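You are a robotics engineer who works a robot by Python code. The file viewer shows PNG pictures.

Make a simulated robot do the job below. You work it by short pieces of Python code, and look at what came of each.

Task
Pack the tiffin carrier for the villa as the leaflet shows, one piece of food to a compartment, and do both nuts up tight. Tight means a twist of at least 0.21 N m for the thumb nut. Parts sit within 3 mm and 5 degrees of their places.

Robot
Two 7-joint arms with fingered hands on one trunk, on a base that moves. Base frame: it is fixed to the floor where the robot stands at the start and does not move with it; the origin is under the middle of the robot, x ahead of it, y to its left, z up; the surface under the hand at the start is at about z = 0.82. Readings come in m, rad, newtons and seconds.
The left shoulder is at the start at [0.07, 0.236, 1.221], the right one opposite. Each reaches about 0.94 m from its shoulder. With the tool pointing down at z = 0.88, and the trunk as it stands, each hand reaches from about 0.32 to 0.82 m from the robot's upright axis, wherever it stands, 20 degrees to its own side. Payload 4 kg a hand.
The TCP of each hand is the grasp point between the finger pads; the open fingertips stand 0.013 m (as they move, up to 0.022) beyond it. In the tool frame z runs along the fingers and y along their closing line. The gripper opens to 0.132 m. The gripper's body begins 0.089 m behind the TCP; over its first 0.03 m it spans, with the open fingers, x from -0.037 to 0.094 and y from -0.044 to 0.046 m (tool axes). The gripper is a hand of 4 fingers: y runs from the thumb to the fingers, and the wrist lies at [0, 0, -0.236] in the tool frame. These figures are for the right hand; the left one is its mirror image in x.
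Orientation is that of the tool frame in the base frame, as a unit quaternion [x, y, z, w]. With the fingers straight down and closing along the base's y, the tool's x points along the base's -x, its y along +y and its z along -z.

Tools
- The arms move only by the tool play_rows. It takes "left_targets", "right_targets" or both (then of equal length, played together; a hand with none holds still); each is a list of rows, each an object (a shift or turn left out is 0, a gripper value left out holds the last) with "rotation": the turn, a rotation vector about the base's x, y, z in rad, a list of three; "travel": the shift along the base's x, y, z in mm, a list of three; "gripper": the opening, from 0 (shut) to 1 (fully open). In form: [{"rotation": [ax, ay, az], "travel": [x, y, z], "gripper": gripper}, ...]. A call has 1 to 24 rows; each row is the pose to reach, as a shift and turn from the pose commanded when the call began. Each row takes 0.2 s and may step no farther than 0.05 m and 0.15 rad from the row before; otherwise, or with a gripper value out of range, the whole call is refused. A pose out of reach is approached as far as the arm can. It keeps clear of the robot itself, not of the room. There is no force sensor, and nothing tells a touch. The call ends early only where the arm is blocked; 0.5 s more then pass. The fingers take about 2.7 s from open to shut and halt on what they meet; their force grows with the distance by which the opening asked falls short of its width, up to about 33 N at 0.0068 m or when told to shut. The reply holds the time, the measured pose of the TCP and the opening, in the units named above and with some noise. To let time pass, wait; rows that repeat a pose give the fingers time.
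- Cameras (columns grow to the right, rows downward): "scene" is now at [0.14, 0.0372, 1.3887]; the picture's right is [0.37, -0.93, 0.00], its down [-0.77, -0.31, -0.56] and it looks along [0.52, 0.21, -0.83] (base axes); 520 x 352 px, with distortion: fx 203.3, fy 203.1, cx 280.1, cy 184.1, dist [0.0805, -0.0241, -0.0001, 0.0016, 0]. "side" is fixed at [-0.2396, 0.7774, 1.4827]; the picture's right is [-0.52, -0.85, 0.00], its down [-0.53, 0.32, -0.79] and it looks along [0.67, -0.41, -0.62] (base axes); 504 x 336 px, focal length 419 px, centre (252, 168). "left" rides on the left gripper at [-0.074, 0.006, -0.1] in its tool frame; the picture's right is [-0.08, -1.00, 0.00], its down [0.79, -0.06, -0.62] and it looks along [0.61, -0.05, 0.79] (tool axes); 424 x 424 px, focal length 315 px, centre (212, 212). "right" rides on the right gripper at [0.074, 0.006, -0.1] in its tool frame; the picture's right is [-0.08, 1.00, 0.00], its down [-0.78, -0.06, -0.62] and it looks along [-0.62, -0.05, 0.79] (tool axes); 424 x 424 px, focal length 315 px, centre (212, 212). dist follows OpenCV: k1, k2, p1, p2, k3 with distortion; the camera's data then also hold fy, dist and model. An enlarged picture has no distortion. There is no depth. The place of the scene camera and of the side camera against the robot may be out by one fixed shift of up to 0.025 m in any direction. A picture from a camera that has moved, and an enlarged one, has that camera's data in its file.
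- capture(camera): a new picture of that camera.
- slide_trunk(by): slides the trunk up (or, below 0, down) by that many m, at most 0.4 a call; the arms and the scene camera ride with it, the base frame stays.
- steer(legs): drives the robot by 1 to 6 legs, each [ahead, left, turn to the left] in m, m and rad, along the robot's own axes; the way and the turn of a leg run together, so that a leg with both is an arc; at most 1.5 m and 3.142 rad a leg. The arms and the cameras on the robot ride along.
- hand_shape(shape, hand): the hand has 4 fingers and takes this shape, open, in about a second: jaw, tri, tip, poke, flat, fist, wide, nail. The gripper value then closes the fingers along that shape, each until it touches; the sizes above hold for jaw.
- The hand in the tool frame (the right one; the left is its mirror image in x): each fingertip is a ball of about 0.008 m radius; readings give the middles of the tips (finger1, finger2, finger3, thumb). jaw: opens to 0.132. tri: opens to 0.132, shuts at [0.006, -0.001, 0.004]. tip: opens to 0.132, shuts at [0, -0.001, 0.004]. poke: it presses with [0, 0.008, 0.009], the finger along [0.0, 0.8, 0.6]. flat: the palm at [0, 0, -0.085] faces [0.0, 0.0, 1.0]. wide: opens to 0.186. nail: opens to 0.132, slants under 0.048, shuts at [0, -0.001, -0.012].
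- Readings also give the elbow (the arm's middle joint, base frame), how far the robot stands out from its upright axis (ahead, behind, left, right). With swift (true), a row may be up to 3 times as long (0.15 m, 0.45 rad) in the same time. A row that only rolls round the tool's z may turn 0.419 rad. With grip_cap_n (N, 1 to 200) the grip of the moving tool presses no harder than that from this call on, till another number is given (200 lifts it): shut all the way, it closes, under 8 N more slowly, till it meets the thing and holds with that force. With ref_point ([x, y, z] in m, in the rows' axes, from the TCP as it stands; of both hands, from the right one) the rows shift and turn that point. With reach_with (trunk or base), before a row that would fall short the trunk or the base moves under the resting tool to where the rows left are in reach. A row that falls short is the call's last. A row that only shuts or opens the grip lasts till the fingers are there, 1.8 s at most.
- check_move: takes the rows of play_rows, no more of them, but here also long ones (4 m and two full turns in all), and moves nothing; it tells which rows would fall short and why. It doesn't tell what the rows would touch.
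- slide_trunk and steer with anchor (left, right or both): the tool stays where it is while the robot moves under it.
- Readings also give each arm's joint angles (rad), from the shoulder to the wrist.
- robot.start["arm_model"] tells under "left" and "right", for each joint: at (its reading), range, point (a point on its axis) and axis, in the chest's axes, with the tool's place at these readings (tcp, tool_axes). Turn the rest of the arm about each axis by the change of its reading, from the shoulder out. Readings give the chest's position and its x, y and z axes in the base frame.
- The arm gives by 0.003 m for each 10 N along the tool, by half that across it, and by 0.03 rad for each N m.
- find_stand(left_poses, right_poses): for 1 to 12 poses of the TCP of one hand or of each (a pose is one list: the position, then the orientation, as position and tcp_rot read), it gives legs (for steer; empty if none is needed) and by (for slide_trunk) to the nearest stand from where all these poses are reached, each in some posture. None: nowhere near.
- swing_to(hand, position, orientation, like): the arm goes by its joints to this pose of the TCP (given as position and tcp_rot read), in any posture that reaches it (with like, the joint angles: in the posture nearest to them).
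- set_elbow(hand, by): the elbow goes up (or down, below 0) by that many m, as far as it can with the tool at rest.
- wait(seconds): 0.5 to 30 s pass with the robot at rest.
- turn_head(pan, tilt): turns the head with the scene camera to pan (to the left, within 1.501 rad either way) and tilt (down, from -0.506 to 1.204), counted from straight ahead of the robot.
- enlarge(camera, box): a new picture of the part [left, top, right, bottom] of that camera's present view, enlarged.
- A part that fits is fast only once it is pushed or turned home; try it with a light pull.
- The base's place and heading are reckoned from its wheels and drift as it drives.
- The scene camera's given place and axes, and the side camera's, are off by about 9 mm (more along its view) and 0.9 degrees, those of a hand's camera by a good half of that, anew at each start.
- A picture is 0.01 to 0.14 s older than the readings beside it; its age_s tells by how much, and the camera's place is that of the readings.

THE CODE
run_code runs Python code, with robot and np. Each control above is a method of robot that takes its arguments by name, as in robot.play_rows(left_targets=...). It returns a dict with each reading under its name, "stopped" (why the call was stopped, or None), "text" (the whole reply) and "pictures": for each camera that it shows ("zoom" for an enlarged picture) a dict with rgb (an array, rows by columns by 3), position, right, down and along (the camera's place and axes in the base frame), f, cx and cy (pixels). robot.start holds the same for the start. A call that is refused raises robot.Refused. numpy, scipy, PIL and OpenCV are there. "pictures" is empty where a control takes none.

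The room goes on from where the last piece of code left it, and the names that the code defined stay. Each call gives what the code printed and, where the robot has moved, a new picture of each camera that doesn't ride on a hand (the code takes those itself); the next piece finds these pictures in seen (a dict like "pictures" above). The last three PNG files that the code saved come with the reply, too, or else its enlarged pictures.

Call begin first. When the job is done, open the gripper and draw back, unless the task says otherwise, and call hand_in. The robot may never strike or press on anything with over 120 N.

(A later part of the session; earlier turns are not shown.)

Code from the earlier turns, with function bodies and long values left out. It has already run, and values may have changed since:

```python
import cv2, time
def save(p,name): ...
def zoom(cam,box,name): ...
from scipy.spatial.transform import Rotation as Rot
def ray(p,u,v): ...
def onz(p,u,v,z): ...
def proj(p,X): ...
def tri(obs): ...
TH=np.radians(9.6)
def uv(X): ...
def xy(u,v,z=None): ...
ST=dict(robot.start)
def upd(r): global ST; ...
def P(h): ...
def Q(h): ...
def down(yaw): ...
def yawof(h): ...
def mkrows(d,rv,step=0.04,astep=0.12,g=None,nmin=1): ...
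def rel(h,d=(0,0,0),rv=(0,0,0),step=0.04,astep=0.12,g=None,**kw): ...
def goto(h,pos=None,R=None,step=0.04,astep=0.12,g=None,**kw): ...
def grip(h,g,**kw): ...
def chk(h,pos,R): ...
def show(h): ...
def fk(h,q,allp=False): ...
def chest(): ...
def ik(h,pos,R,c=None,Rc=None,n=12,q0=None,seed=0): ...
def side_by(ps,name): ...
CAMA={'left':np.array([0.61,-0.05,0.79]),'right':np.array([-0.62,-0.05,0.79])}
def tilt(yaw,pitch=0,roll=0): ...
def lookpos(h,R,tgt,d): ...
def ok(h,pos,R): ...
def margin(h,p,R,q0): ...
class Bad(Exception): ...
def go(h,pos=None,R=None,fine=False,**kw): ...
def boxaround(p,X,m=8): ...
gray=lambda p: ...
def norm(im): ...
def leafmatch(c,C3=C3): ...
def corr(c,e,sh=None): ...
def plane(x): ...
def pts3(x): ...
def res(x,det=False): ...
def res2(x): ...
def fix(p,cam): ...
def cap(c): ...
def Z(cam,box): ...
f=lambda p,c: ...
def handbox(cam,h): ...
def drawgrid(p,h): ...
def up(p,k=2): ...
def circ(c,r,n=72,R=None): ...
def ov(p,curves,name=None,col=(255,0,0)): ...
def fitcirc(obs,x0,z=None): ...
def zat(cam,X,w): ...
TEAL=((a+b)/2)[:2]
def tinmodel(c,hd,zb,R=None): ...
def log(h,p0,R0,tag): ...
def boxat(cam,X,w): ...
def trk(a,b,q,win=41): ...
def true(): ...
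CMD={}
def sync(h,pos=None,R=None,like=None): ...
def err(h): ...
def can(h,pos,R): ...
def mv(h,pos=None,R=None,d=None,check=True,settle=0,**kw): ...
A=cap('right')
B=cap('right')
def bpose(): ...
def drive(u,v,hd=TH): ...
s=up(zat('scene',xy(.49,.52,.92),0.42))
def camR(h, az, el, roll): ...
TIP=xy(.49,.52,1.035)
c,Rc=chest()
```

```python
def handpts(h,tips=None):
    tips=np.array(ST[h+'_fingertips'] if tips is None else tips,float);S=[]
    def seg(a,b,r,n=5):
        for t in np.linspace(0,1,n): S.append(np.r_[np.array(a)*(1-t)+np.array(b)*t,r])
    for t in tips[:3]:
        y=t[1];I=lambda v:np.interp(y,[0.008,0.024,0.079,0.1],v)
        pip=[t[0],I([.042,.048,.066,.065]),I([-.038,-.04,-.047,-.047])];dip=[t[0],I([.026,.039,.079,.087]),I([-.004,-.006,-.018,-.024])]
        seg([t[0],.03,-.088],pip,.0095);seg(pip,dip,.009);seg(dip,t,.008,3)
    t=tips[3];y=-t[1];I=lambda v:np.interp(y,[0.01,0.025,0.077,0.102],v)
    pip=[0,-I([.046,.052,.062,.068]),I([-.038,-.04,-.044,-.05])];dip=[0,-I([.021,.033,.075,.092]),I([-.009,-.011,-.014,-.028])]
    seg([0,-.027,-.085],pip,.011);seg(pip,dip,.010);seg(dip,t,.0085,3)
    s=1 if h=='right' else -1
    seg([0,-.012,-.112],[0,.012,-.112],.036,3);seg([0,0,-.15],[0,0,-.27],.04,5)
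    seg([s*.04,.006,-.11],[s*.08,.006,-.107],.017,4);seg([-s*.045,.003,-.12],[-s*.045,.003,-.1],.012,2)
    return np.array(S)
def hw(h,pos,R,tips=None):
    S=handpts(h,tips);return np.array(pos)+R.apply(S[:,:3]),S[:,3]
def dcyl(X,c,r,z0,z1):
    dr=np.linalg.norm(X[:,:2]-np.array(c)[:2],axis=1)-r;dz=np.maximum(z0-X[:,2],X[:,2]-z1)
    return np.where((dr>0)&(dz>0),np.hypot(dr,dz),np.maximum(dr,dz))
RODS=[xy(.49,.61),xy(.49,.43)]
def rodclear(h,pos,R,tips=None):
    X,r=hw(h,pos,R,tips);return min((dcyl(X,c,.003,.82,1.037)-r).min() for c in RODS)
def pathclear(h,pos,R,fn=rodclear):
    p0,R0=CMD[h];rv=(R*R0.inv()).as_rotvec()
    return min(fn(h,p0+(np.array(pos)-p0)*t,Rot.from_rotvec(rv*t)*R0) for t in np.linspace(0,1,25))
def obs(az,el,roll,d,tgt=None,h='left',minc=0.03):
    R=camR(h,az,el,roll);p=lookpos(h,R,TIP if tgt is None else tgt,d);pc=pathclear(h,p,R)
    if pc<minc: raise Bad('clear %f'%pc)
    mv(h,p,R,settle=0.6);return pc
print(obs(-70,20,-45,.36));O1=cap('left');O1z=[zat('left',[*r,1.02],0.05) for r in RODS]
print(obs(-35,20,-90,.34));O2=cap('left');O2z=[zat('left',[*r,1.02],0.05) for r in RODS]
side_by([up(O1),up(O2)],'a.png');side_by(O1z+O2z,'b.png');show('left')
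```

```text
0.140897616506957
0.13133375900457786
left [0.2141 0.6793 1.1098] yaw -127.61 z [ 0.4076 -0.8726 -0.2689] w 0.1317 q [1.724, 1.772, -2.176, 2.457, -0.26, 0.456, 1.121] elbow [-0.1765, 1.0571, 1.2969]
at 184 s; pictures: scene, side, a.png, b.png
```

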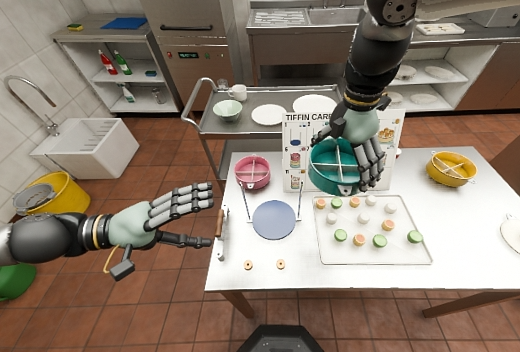

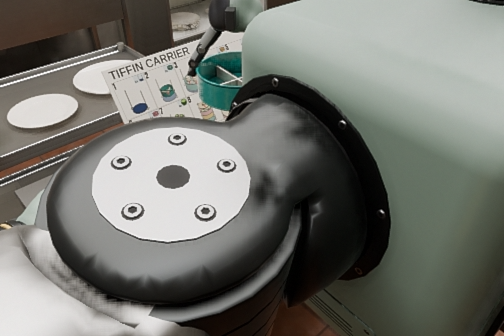

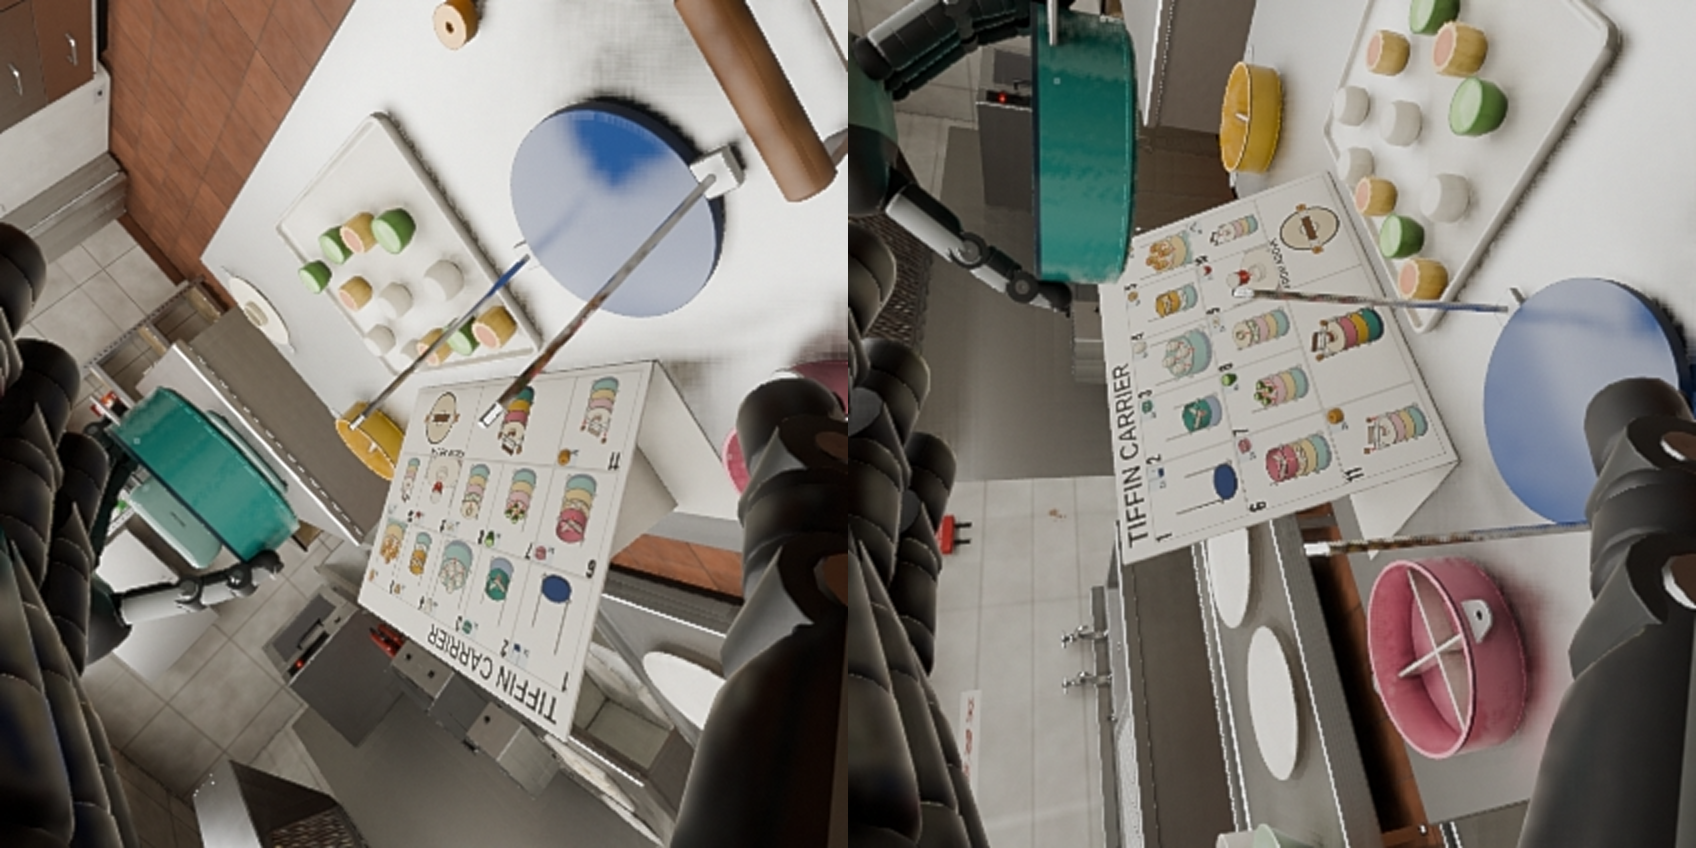

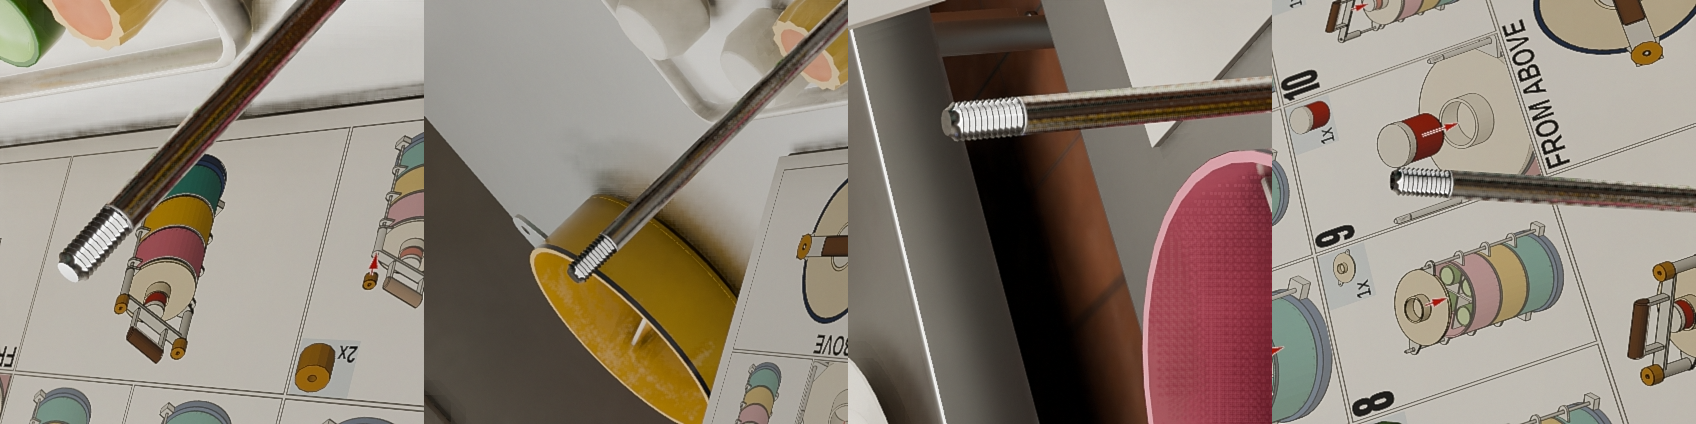

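```python
tL=tri([(O1z[0],69,271),(O2z[0],948-848,122),(s,275,186)]);tR=tri([(O1z[1],575-424,275),(O2z[1],1394-1272,180),(s,781,168)])
print(tL,tR,np.linalg.norm(tL[0]-tR[0]))
print(tri([(O1z[0],69,271),(O2z[0],948-848,122)]),tri([(O1z[1],575-424,275),(O2z[1],1394-1272,180)]))
print('thread end',tri([(O1z[0],120,218),(O2z[0],1024-848,116)]))
print('bot',tri([(up(O1),712,179),(s,352,480)]),tri([(up(O1),527,257),(up(O2),1507-848,309),(s,749,466)]))
TL,TR=tL[0],tR[0];RODS=[TL[:2],TR[:2]];TIP=(TL+TR)/2
RH=np.degrees(np.arctan2(*(TL-TR)[1::-1]));print(TIP,uv(TIP),RH)
YT=RH+135
print(can('right',[TIP[0],TIP[1],1.12],down(YT)),yawof('right'))
```

```text
(array([0.3779, 0.6697, 1.0381]), [0.0013, 0.0013, 0.0009]) (array([0.414 , 0.4985, 1.0381]), [0.0014, 0.0015, 0.0007]) 0.17495541953137816
(array([0.3803, 0.6678, 1.037 ]), [0.0007, 0.0007]) (array([0.4174, 0.4941, 1.0367]), [0.0006, 0.0006])
thread end (array([0.3805, 0.6678, 1.0242]), [0.0009, 0.0009])
bot (array([0.3782, 0.6699, 0.8325]), [0.0013, 0.0013]) (array([0.4137, 0.4975, 0.8316]), [0.0019, 0.0016, 0.0007])
[0.3959 0.5841 1.0381] [0.4878 0.5099] 101.91557558189065
every row is in reach
right fingertips at the last pose, as now bent (base frame): [[0.475, 0.56, 1.119], [0.465, 0.539, 1.12], [0.45, 0.522, 1.118], [0.326, 0.629, 1.121]] 140.59218545022597
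at 184 s; pictures: scene, side
```

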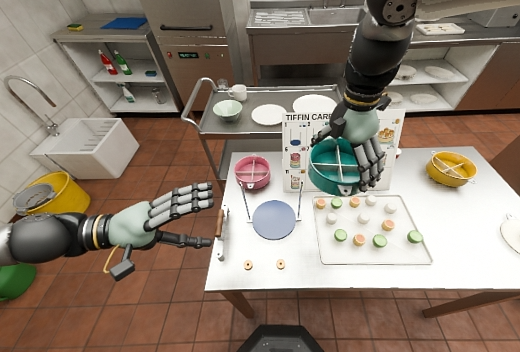

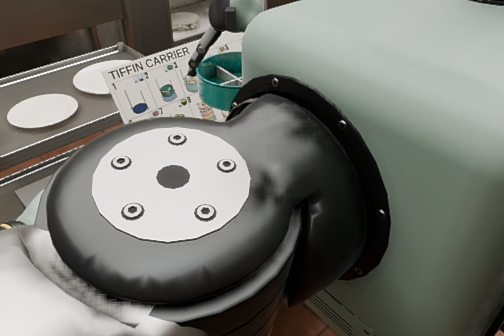

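```python
mv('right',[TIP[0],TIP[1],1.13],down(YT),step=0.03,astep=0.1)
mv('right',[TIP[0],TIP[1],1.085],step=0.02,settle=0.5)
mv('right',[TIP[0],TIP[1],1.045],step=0.01,settle=0.6)
show('right');print(err('right'))
def looks(w=0.05,dz=0.004):
    L=[zat('scene',t+[0,0,dz],w) for t in (TL,TR)]+[zat('left',t+[0,0,dz],w) for t in (TL,TR)]
    return L
L=looks();side_by([up(l,2) if False else l for l in L],'a.png');side_by([cap('left'),cap('right'),zat('scene',TIP,0.3)],'b.png')
```

```text
right [0.3967 0.5856 1.0463] yaw -123.13 z [ 0.001  -0.0018 -1.    ] w 0.1504 q [2.119, -0.035, -2.22, 1.585, -0.894, 0.538, -2.358] elbow [0.2826, 0.3358, 1.4861]
(array([0.8, 1.5, 1.3]), array([-1.8, -1. , -0.7]))
at 192 s; pictures: scene, side, a.png, b.png
```

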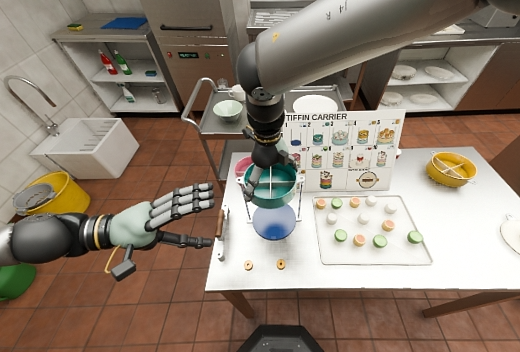

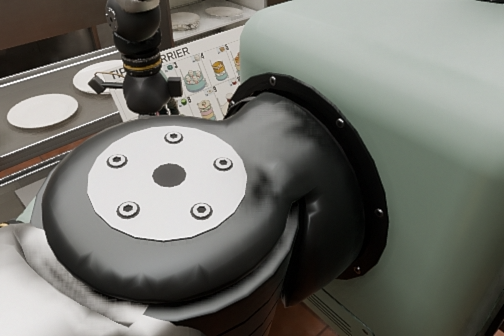

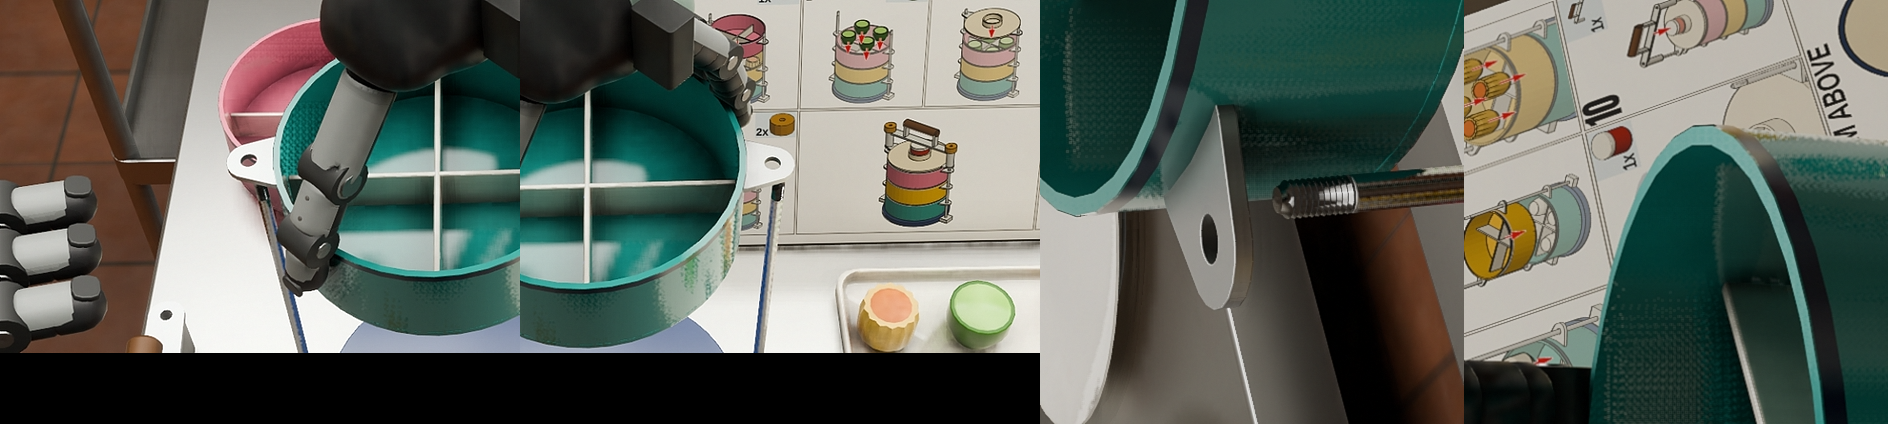

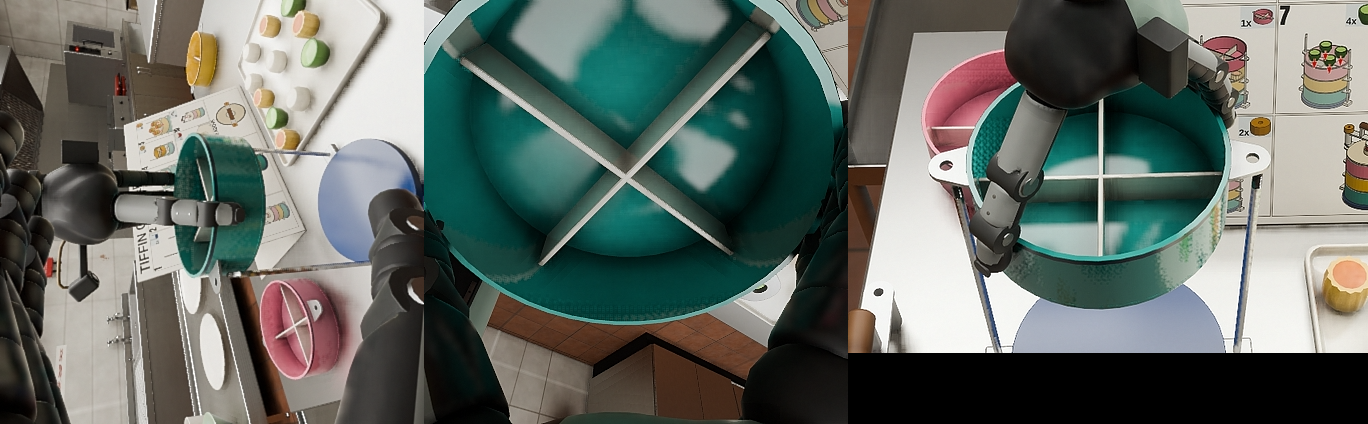

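```python
def crop(p,X,half,size=480):
    q=proj(p,X)[0] if len(X)==3 else np.array(X,float);k=size/(2*half)
    M=np.array([[k,0,size/2-k*q[0]],[0,k,size/2-k*q[1]]])
    o=dict(p);o['rgb']=cv2.warpAffine(np.asarray(p['rgb']).astype(np.uint8),M,(size,size),flags=cv2.INTER_CUBIC)
    o['f']=p['f']*k;o['cx']=k*p['cx']+M[0,2];o['cy']=k*p['cy']+M[1,2]
    if 'fy' in p:o['fy']=p['fy']*k
    return o
def near(cam,X,w=0.04,size=480):
    p=zat(cam,X,w);d=np.dot(np.array(X)-p['position'],p['along']);return crop(p,X,w/2/d*p['f'],size)
def looks(dz=0.005,w=0.04,which=((0,'scene'),(1,'scene'),(0,'left'))):
    T=[TL,TR];L=[near(c,T[i]+[0,0,dz],w) for i,c in which]
    side_by([ov(l,[circ(T[i],0.002,12)]) for l,(i,c) in zip(L,which)],'a.png');return L
L=looks()
```

```text
at 192 s; pictures: a.png
```

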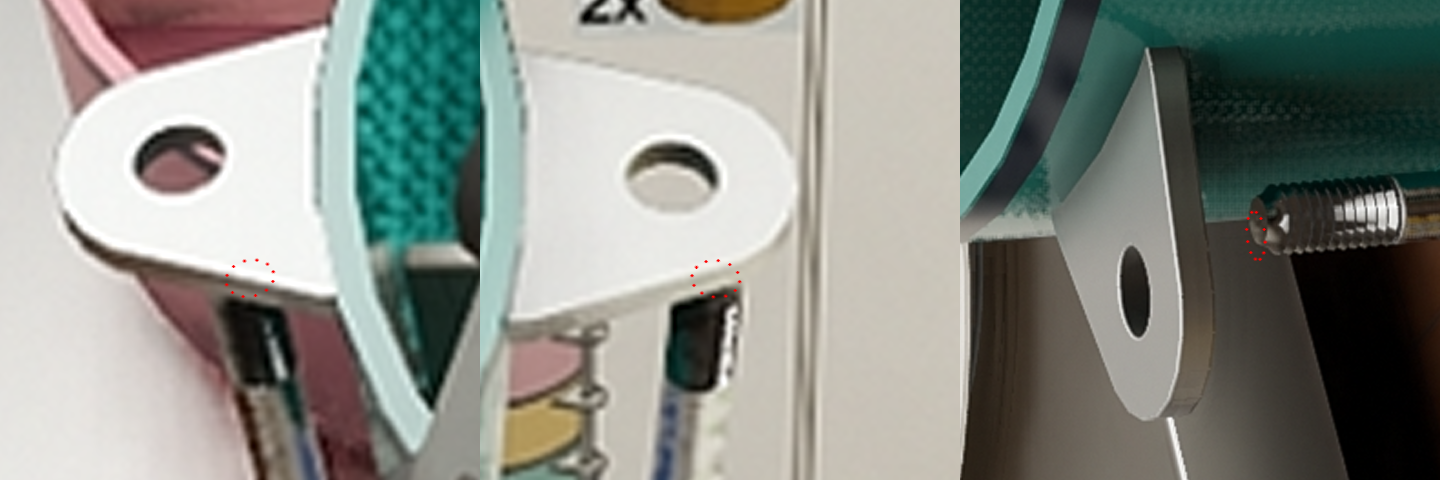

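```python
hL=tri([(L[0],180,160),(L[2],1134-960,291)]);tl=tri([(s,275,186),(L[2],298,222)])
print(hL,tl)
hR=onz(L[1],672-480,177,hL[0][2]);tr=onz(s,781,168,tl[0][2])
hL2=onz(L[0],180,160,hL[0][2]);tl2=onz(s,275,186,tl[0][2])
print('hR',hR,'tr',tr,np.linalg.norm(hR-hL2),np.linalg.norm(tr-tl2))
print('dL',(tl[0]-hL[0])*1000,(tl2-hL2)*1000,'dR',(tr-hR)*1000)
print('thread end check',onz(L[0],261,357,tl[0][2]-.0128),onz(L[1],221,362,tl[0][2]-.0128))
```

```text
(array([0.3796, 0.6737, 1.0496]), [0.0009, 0.0009]) (array([0.3761, 0.6695, 1.0388]), [0.0006, 0.0006])
hR [0.4146 0.5031 1.0496] tr [0.413  0.4992 1.0388] 0.17486690428680557 0.17473945054044548
dL [ -3.525   -4.2114 -10.7372] [ -3.7217  -4.4655 -10.7372] dR [ -1.6355  -3.9051 -10.7372]
thread end check [0.3788 0.6709 1.026 ] [0.4147 0.4989 1.026 ]
at 192 s; pictures: none, as the robot has not moved
```

```python
def adj(h,d=(0,0,0),rz=0,settle=0.6,**kw):
    return mv(h,CMD[h][0]+np.array(d)/1000,Rot.from_euler('z',rz)*CMD[h][1],settle=settle,**kw)
adj('right',(-1.6,-4.0,6),0.011)
L=looks(dz=0.008)
```

```text
at 193 s; pictures: scene, side, a.png
```

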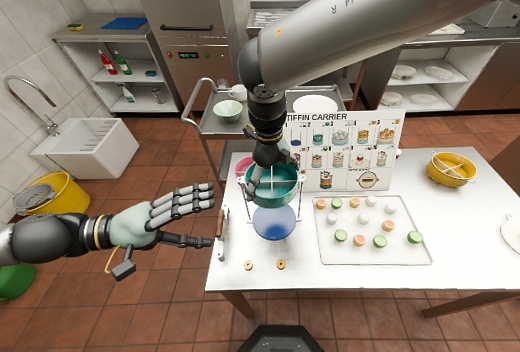

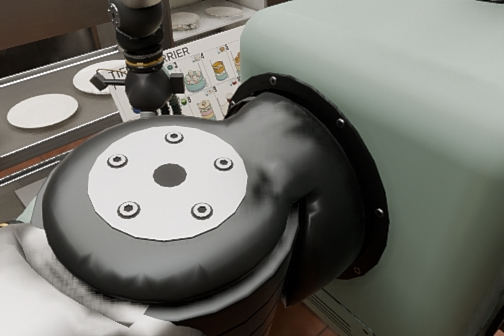

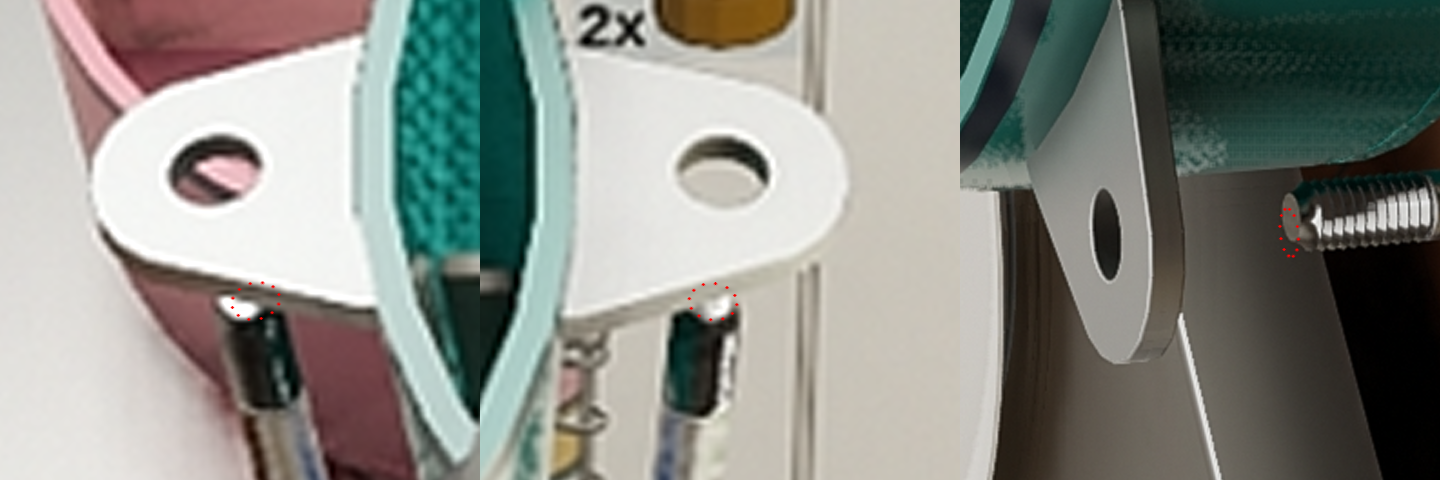

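```python
def align(L,hl,hr,hc,tl,tr,tc,dzr=0):
    H=tri([(L[0],*hl),(L[2],*hc)]);T=tri([(L[0],*tl),(L[2],*tc)])
    zh,zt=H[0][2],T[0][2]
    dL=onz(L[0],*tl,zt)-onz(L[0],*hl,zh);dR=onz(L[1],*tr,zt)-onz(L[1],*hr,zh+dzr)
    dL=(dL+(T[0]-H[0]))/2
    ax=onz(L[0],*tl,zt)-onz(L[1],*tr,zt);n=np.array([-ax[1],ax[0],0])/np.linalg.norm(ax)
    rz=(dL-dR)@n/np.linalg.norm(ax)
    print('res',H[1],T[1],'tip',T[0],'dL',dL*1000,'dR',dR*1000,'rz',round(rz,4),'span',np.linalg.norm(ax))
    return (dL+dR)/2*1000,rz
d,rz=align(L,(216,170),(243,172),(147,234),(244,302),(229,303),(331,217))
```

```text
res [0.0009, 0.0009] [0.0008, 0.0008] tip [0.3762 0.6695 1.0389] dL [ -0.9243   0.0322 -16.094 ] dR [ -0.6511  -0.1554 -16.094 ] rz 0.0013 span 0.17523342824032045
at 193 s; pictures: none, as the robot has not moved
```

```python
adj('right',(d[0],d[1],-11),rz,step=0.004)
L=looks(dz=0.003)
```

```text
at 195 s; pictures: scene, side, a.png
```

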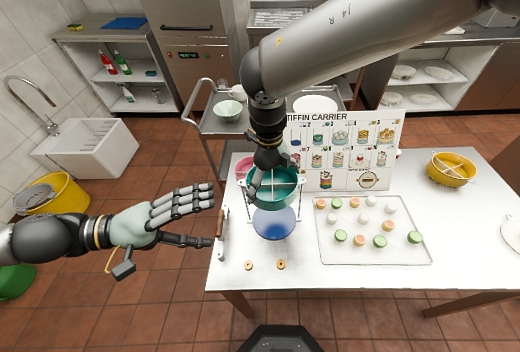

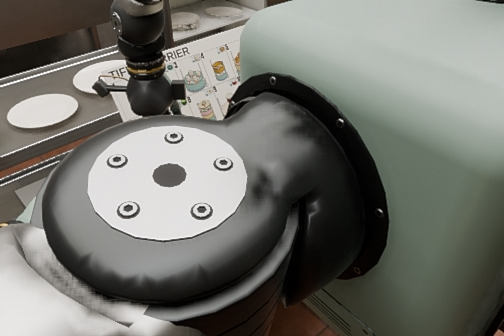

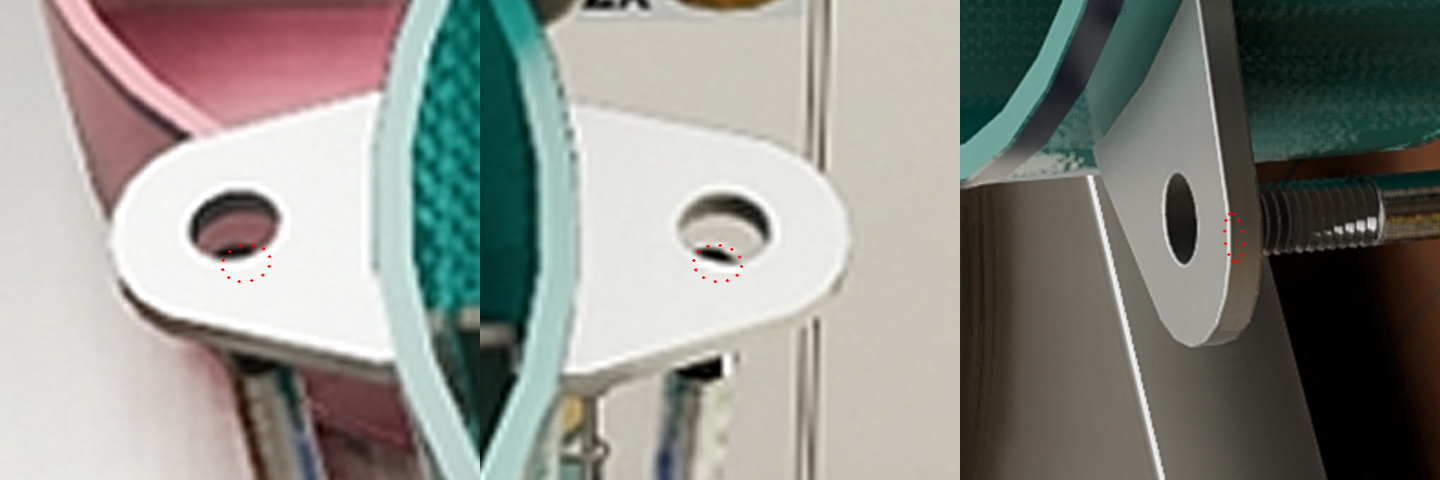

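```python
d,rz=align(L,(235,225),(244,229),(221,219),(234,264),(233,265),(275,222))
adj('right',(d[0]*0.7,d[1]*0.7,0),rz*0.7)
adj('right',(0,0,-9),0,step=0.0015)
print(err('right'))
L=looks(dz=0.0)
```

```text
res [0.0009, 0.0009] [0.0008, 0.0008] tip [0.3762 0.6695 1.039 ] dL [-0.5747  0.6886 -4.5432] dR [-0.2073  0.542  -4.5432] rz 0.0019 span 0.17518646642514069
(array([ 1.1, -0.1,  1.1]), array([-3.7,  2.5,  0.8]))
at 198 s; pictures: scene, side, a.png
```

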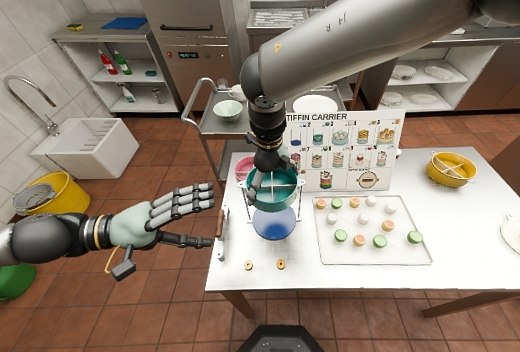

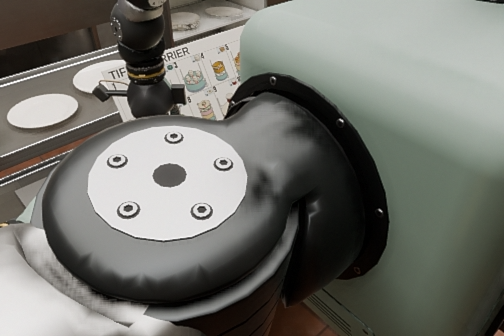

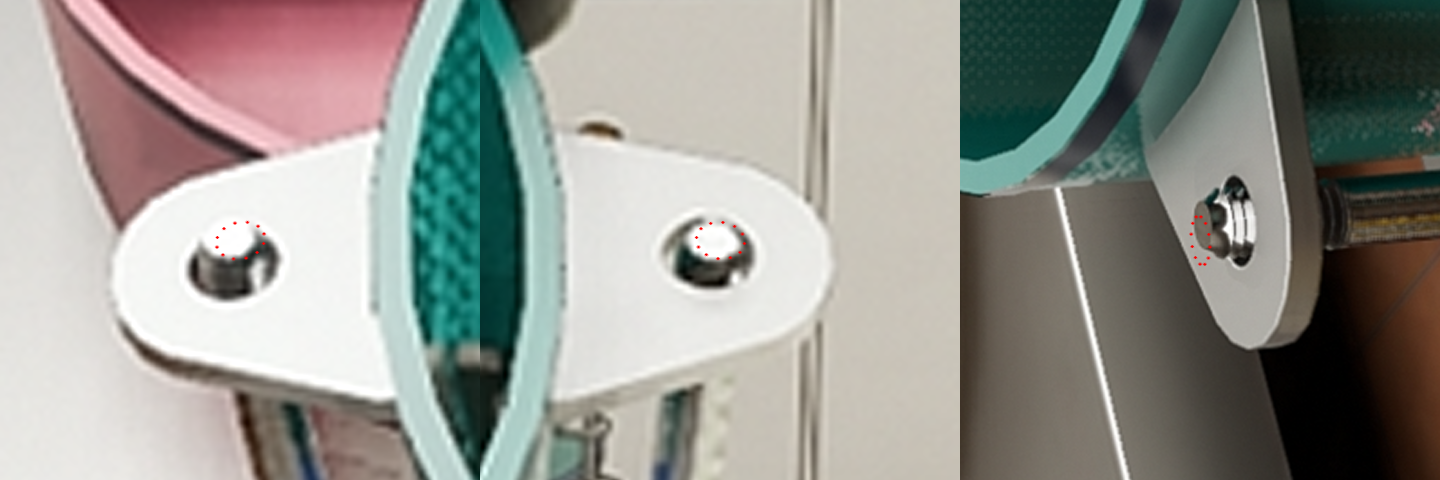

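```python
TL=np.array([0.3762,0.6695,1.039]);TR=np.array([0.413,0.4992,1.039]);RODS=[TL[:2],TR[:2]];TIP=(TL+TR)/2
pl=fitcirc([(s,372,484),(s,730,478),(s,553,324),(s,550,641),(up(O1),511,186),(up(O1),655,316),(up(O1),582,108),(up(O1),716,235),(up(O2),1484-848,392),(up(O2),1580-848,279)],[.395,.585,.828,.077]);print(pl)
print('clear',pathclear('right',[*CMD['right'][0][:2],0.865],CMD['right'][1]))
ref=cap('right');ptsH=np.float32([[203,179],[119,264],[306,256],[40,62]])
def slip(): return np.round(trk(ref,cap('right'),ptsH,21)-ptsH,1).tolist()
for z in (1.01,0.98,0.95,0.92,0.89,0.875):
    mv('right',[*CMD['right'][0][:2],z],step=0.006,settle=0.5);e=err('right');sl=slip();print(z,e,sl)
    if np.abs(sl).max()>4 or e[0][2]>3: break
side_by([up(zat('scene',[*TIP[:2],0.88],0.3),1.5),up(zat('left',[*TIP[:2],0.86],0.25),1.5)],'a.png')
```

```text
(array([0.3962, 0.5839, 0.8315, 0.0792]), array([ 0.2, -0.3, -0.5,  0.1, -0.1,  1.2, -0.4, -0.3, -0.6,  0.8,  0. ]))
clear 0.023200612065794497
1.01 (array([-1.1,  1.1,  0.3]), array([-3.7,  2.5,  0.8])) [[0.20000000298023224, -0.5], [0.30000001192092896, -0.699999988079071], [0.30000001192092896, -0.5], [0.20000000298023224, -0.4000000059604645]]
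0.98 (array([1.3, 0.2, 0.7]), array([-3.7,  2.5, -0.9])) [[-0.10000000149011612, -0.6000000238418579], [0.30000001192092896, -1.2999999523162842], [-0.0, -0.699999988079071], [-0.5, -0.699999988079071]]
0.95 (array([-0.3,  0.2,  0. ]), array([-2.7,  0.8,  0.8])) [[-0.20000000298023224, -1.100000023841858], [0.30000001192092896, -1.7000000476837158], [-0.4000000059604645, -1.5], [-0.6000000238418579, -0.800000011920929]]
0.92 (array([-0.5,  0.4,  1.5]), array([-3.7,  2.5,  0.8])) [[-0.30000001192092896, -1.2000000476837158], [-0.10000000149011612, -1.399999976158142], [0.0, -1.2000000476837158], [-1.0, -1.2999999523162842]]
0.89 (array([-0.6,  0.3, -0.6]), array([-3.7,  2.5, -0.9])) [[-0.4000000059604645, -1.899999976158142], [-0.10000000149011612, -2.5999999046325684], [-1.2999999523162842, -3.0], [-1.5, -2.0]]
0.875 (array([-1.6,  0. ,  0.5]), array([-3.7,  2.5, -0.9])) [[-0.4000000059604645, -2.4000000953674316], [0.30000001192092896, -3.5999999046325684], [-1.399999976158142, -3.5999999046325684], [0.699999988079071, -0.6000000238418579]]
at 209 s; pictures: scene, side, a.png
```

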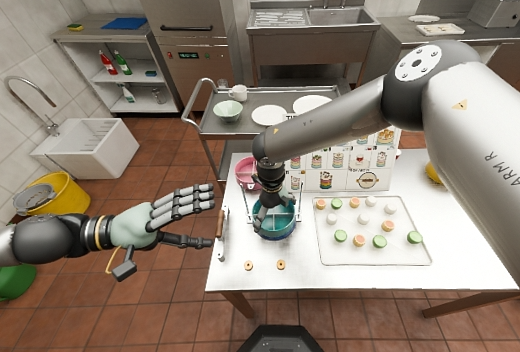

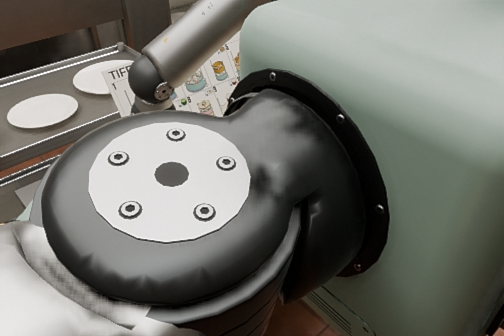

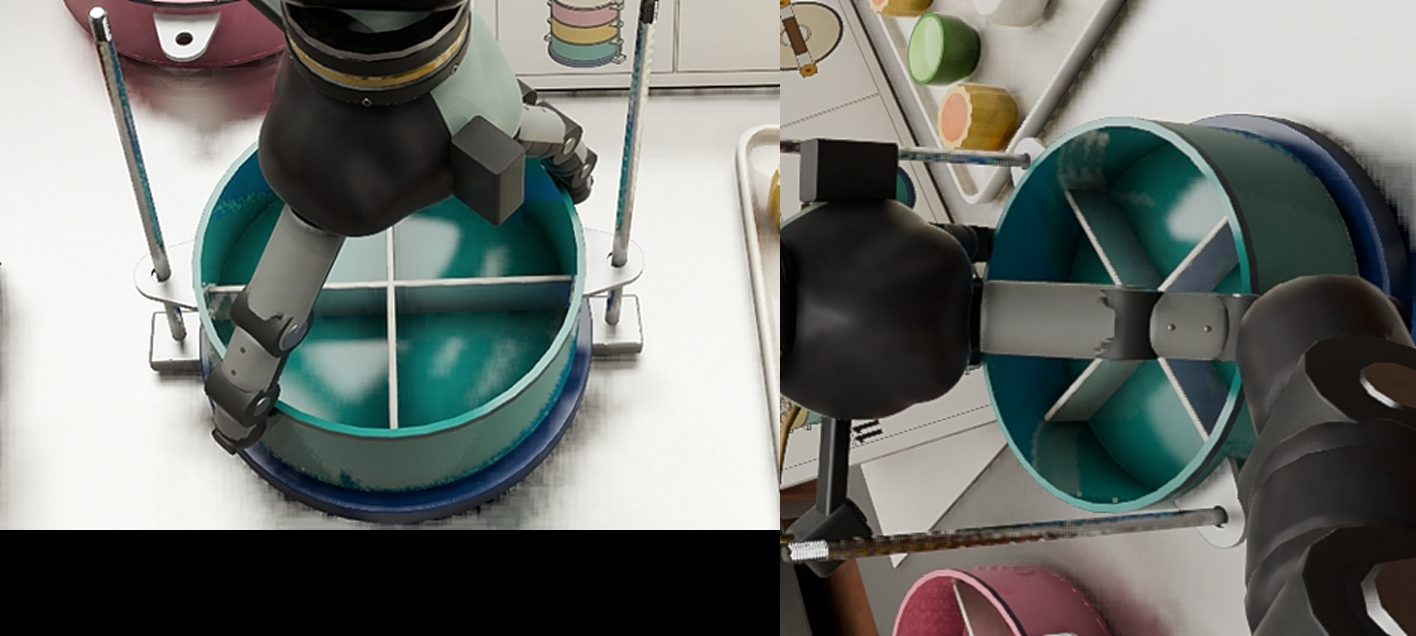

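```python
def touchdown(h,cam,X,n,stepmm=1.5,w=0.12):
    bx=boxat(cam,X,w);A=Z(cam,bx);q0=proj(A,X)[0];dq=proj(A,np.array(X)+[0,0,-0.001])[0]-q0;q=q0.copy();prev=A;out=[]
    for i in range(n):
        adj(h,(0,0,-stepmm),settle=0.5,check=False);B=Z(cam,bx);q=trk(A,B,q0,31)[0];m=(q-q0)@dq/(dq@dq)
        out.append(m);print(round(CMD[h][0][2],4),'cmd',stepmm*(i+1),'moved',round(m,2),err(h)[0])
        if stepmm*(i+1)-m>2.0: break
    return A,B
A,B=touchdown('right','left',[*TIP[:2]+np.array([-0.071*np.cos(TH),-0.071*np.sin(TH)]),0.838+0.0275],7)
side_by([A,B],'a.png')
```

```text
0.8735 cmd 1.5 moved 4.95 [ 0.2 -0.3  0.3]
0.872 cmd 3.0 moved 5.36 [ 0.2 -1.5  0.3]
0.8705 cmd 4.5 moved 0.9 [-1.4 -0.8  0.3]
at 212 s; pictures: scene, side, a.png
```

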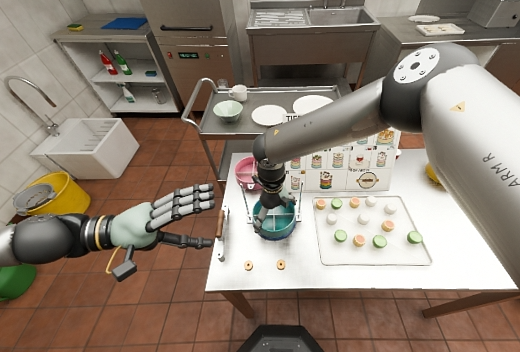

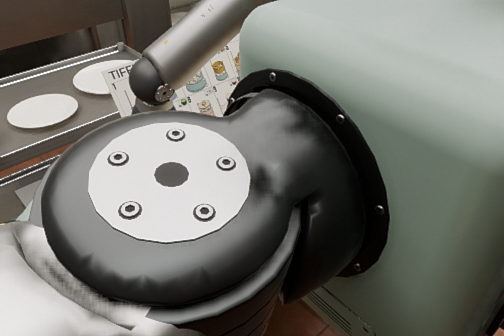

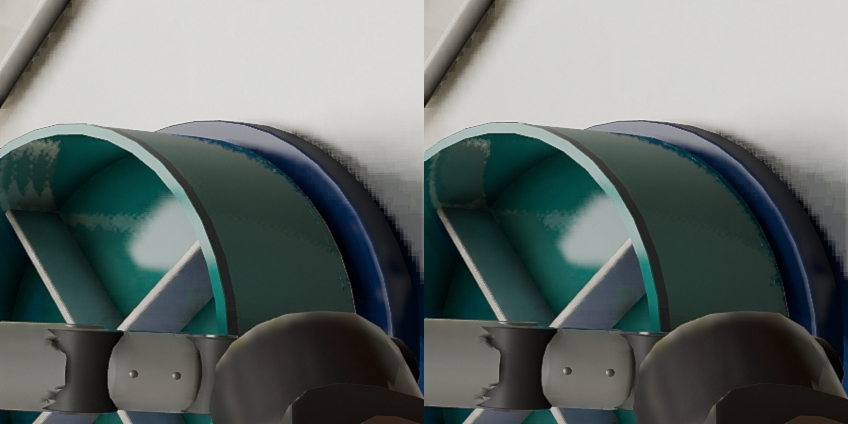

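```python
Xd=np.array([*(TIP[:2]+0.072*np.array([np.sin(np.radians(RH-90)),-np.cos(np.radians(RH-90))])),0.8335+0.0275])
A,B=touchdown('right','left',Xd,4,w=0.08)
side_by([ov(A,[[Xd]]),B,cap('right')],'a.png')
```

```text
0.869 cmd 1.5 moved 0.12 [-0.3 -0.5  1.1]
0.8675 cmd 3.0 moved 0.13 [-0.1 -0.4  2.1]
at 214 s; pictures: scene, side, a.png
```

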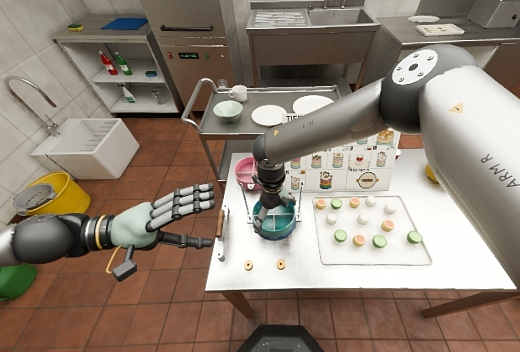

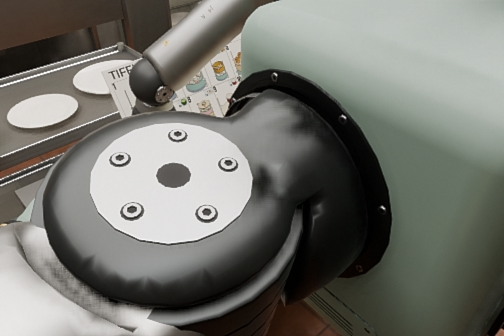

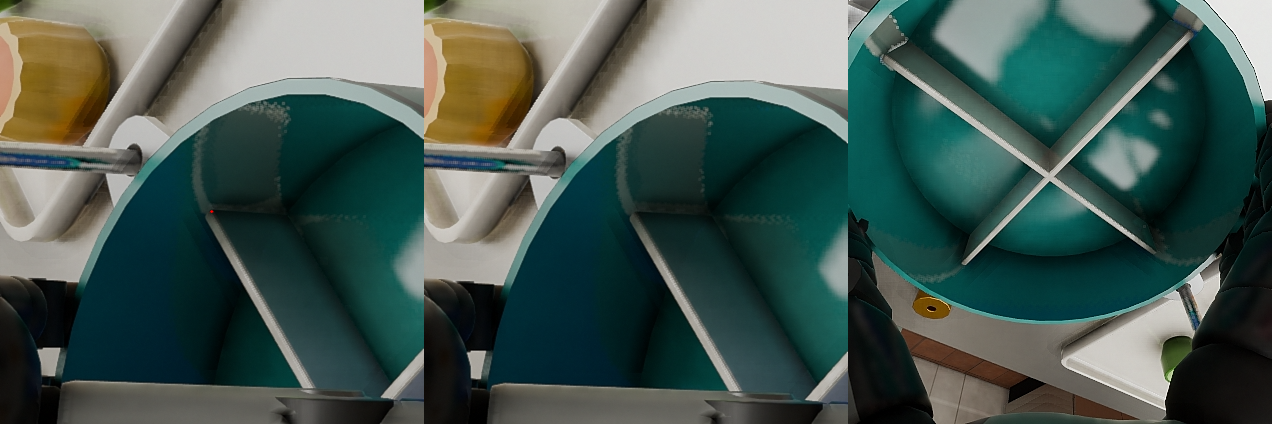

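```python
adj('right',(0,0,1.5))
print(grip('right',0.93));upd(robot.wait(seconds=0.5));print(ST['right_fingertips'])
CAR_CMD=CMD['right'][0].copy();print(CAR_CMD)
print(pathclear('right',CMD['right'][0]+[0,0,0.22],CMD['right'][1]))
mv('right',d=[0,0,0.04],step=0.01,settle=0.5);R1=cap('right')
mv('right',d=[0,0,0.18],step=0.03,settle=0.5)
mv('right',xy(0.44,0.25,1.09),down(135),settle=0.3)
side_by([up(zat('scene',[*TIP[:2],0.88],0.3),1.5),up(R1,1.5)],'a.png')
```

```text
0.1735
[[0.0229, 0.0936, -0.0076], [0.0, 0.0946, -0.0079], [-0.0235, 0.0949, -0.0069], [-0.0003, -0.0961, -0.0108]]
[0.3933 0.5805 0.869 ]
0.022358389170885902
Traceback (most recent call last):
  File "code45", line 8, in <module>
    mv('right',xy(0.44,0.25,1.09),down(135),settle=0.3)
    ~~^^^^^^^^^^^^^^^^^^^^^^^^^^^^^^^^^^^^^^^^^^^^^^^^^
  File "code29", line 23, in mv
    if settle: upd(robot.wait(seconds=settle))
                   ~~~~~~~~~~^^^^^^^^^^^^^^^^
Refused: 0.3 is not a number from 0.5 to 30
at 225 s; pictures: scene, side
```

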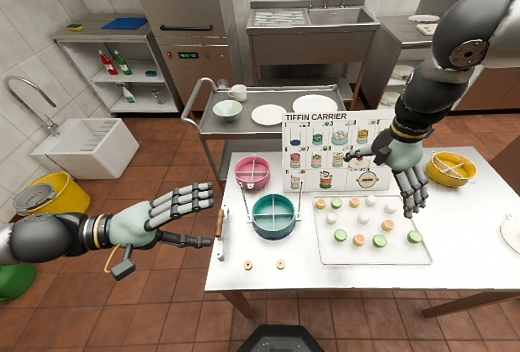

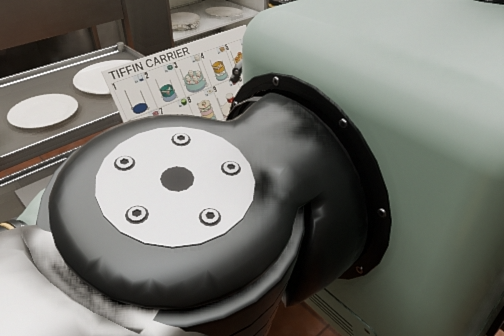

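```python
grip('right',1)
TRAY=xy(0.47,0.2,0.84);F=[]
for yaw,pi,d in [(100,22,0.36),(190,15,0.34),(10,18,0.36)]:
    R=tilt(yaw,pi);p=lookpos('right',R,TRAY,d);print(uv(p),p[2],can('right',p,R)[:15])
    if yaw==10: mv('right',xy(0.44,0.22,1.08),down(100))
    mv('right',p,R,settle=0.6);F.append(up(cap('right')))
for v,n in zip(F,'abc'): save(v,n+'.png')
```

```text
[0.4586 0.1312] 1.0649694542870118 every row is in
[0.5578 0.1897] 1.0365486213513397 every row is in
[0.3857 0.2113] 1.0596284281377584 right hand woul
at 239 s; pictures: scene, side, a.png, b.png, c.png
```

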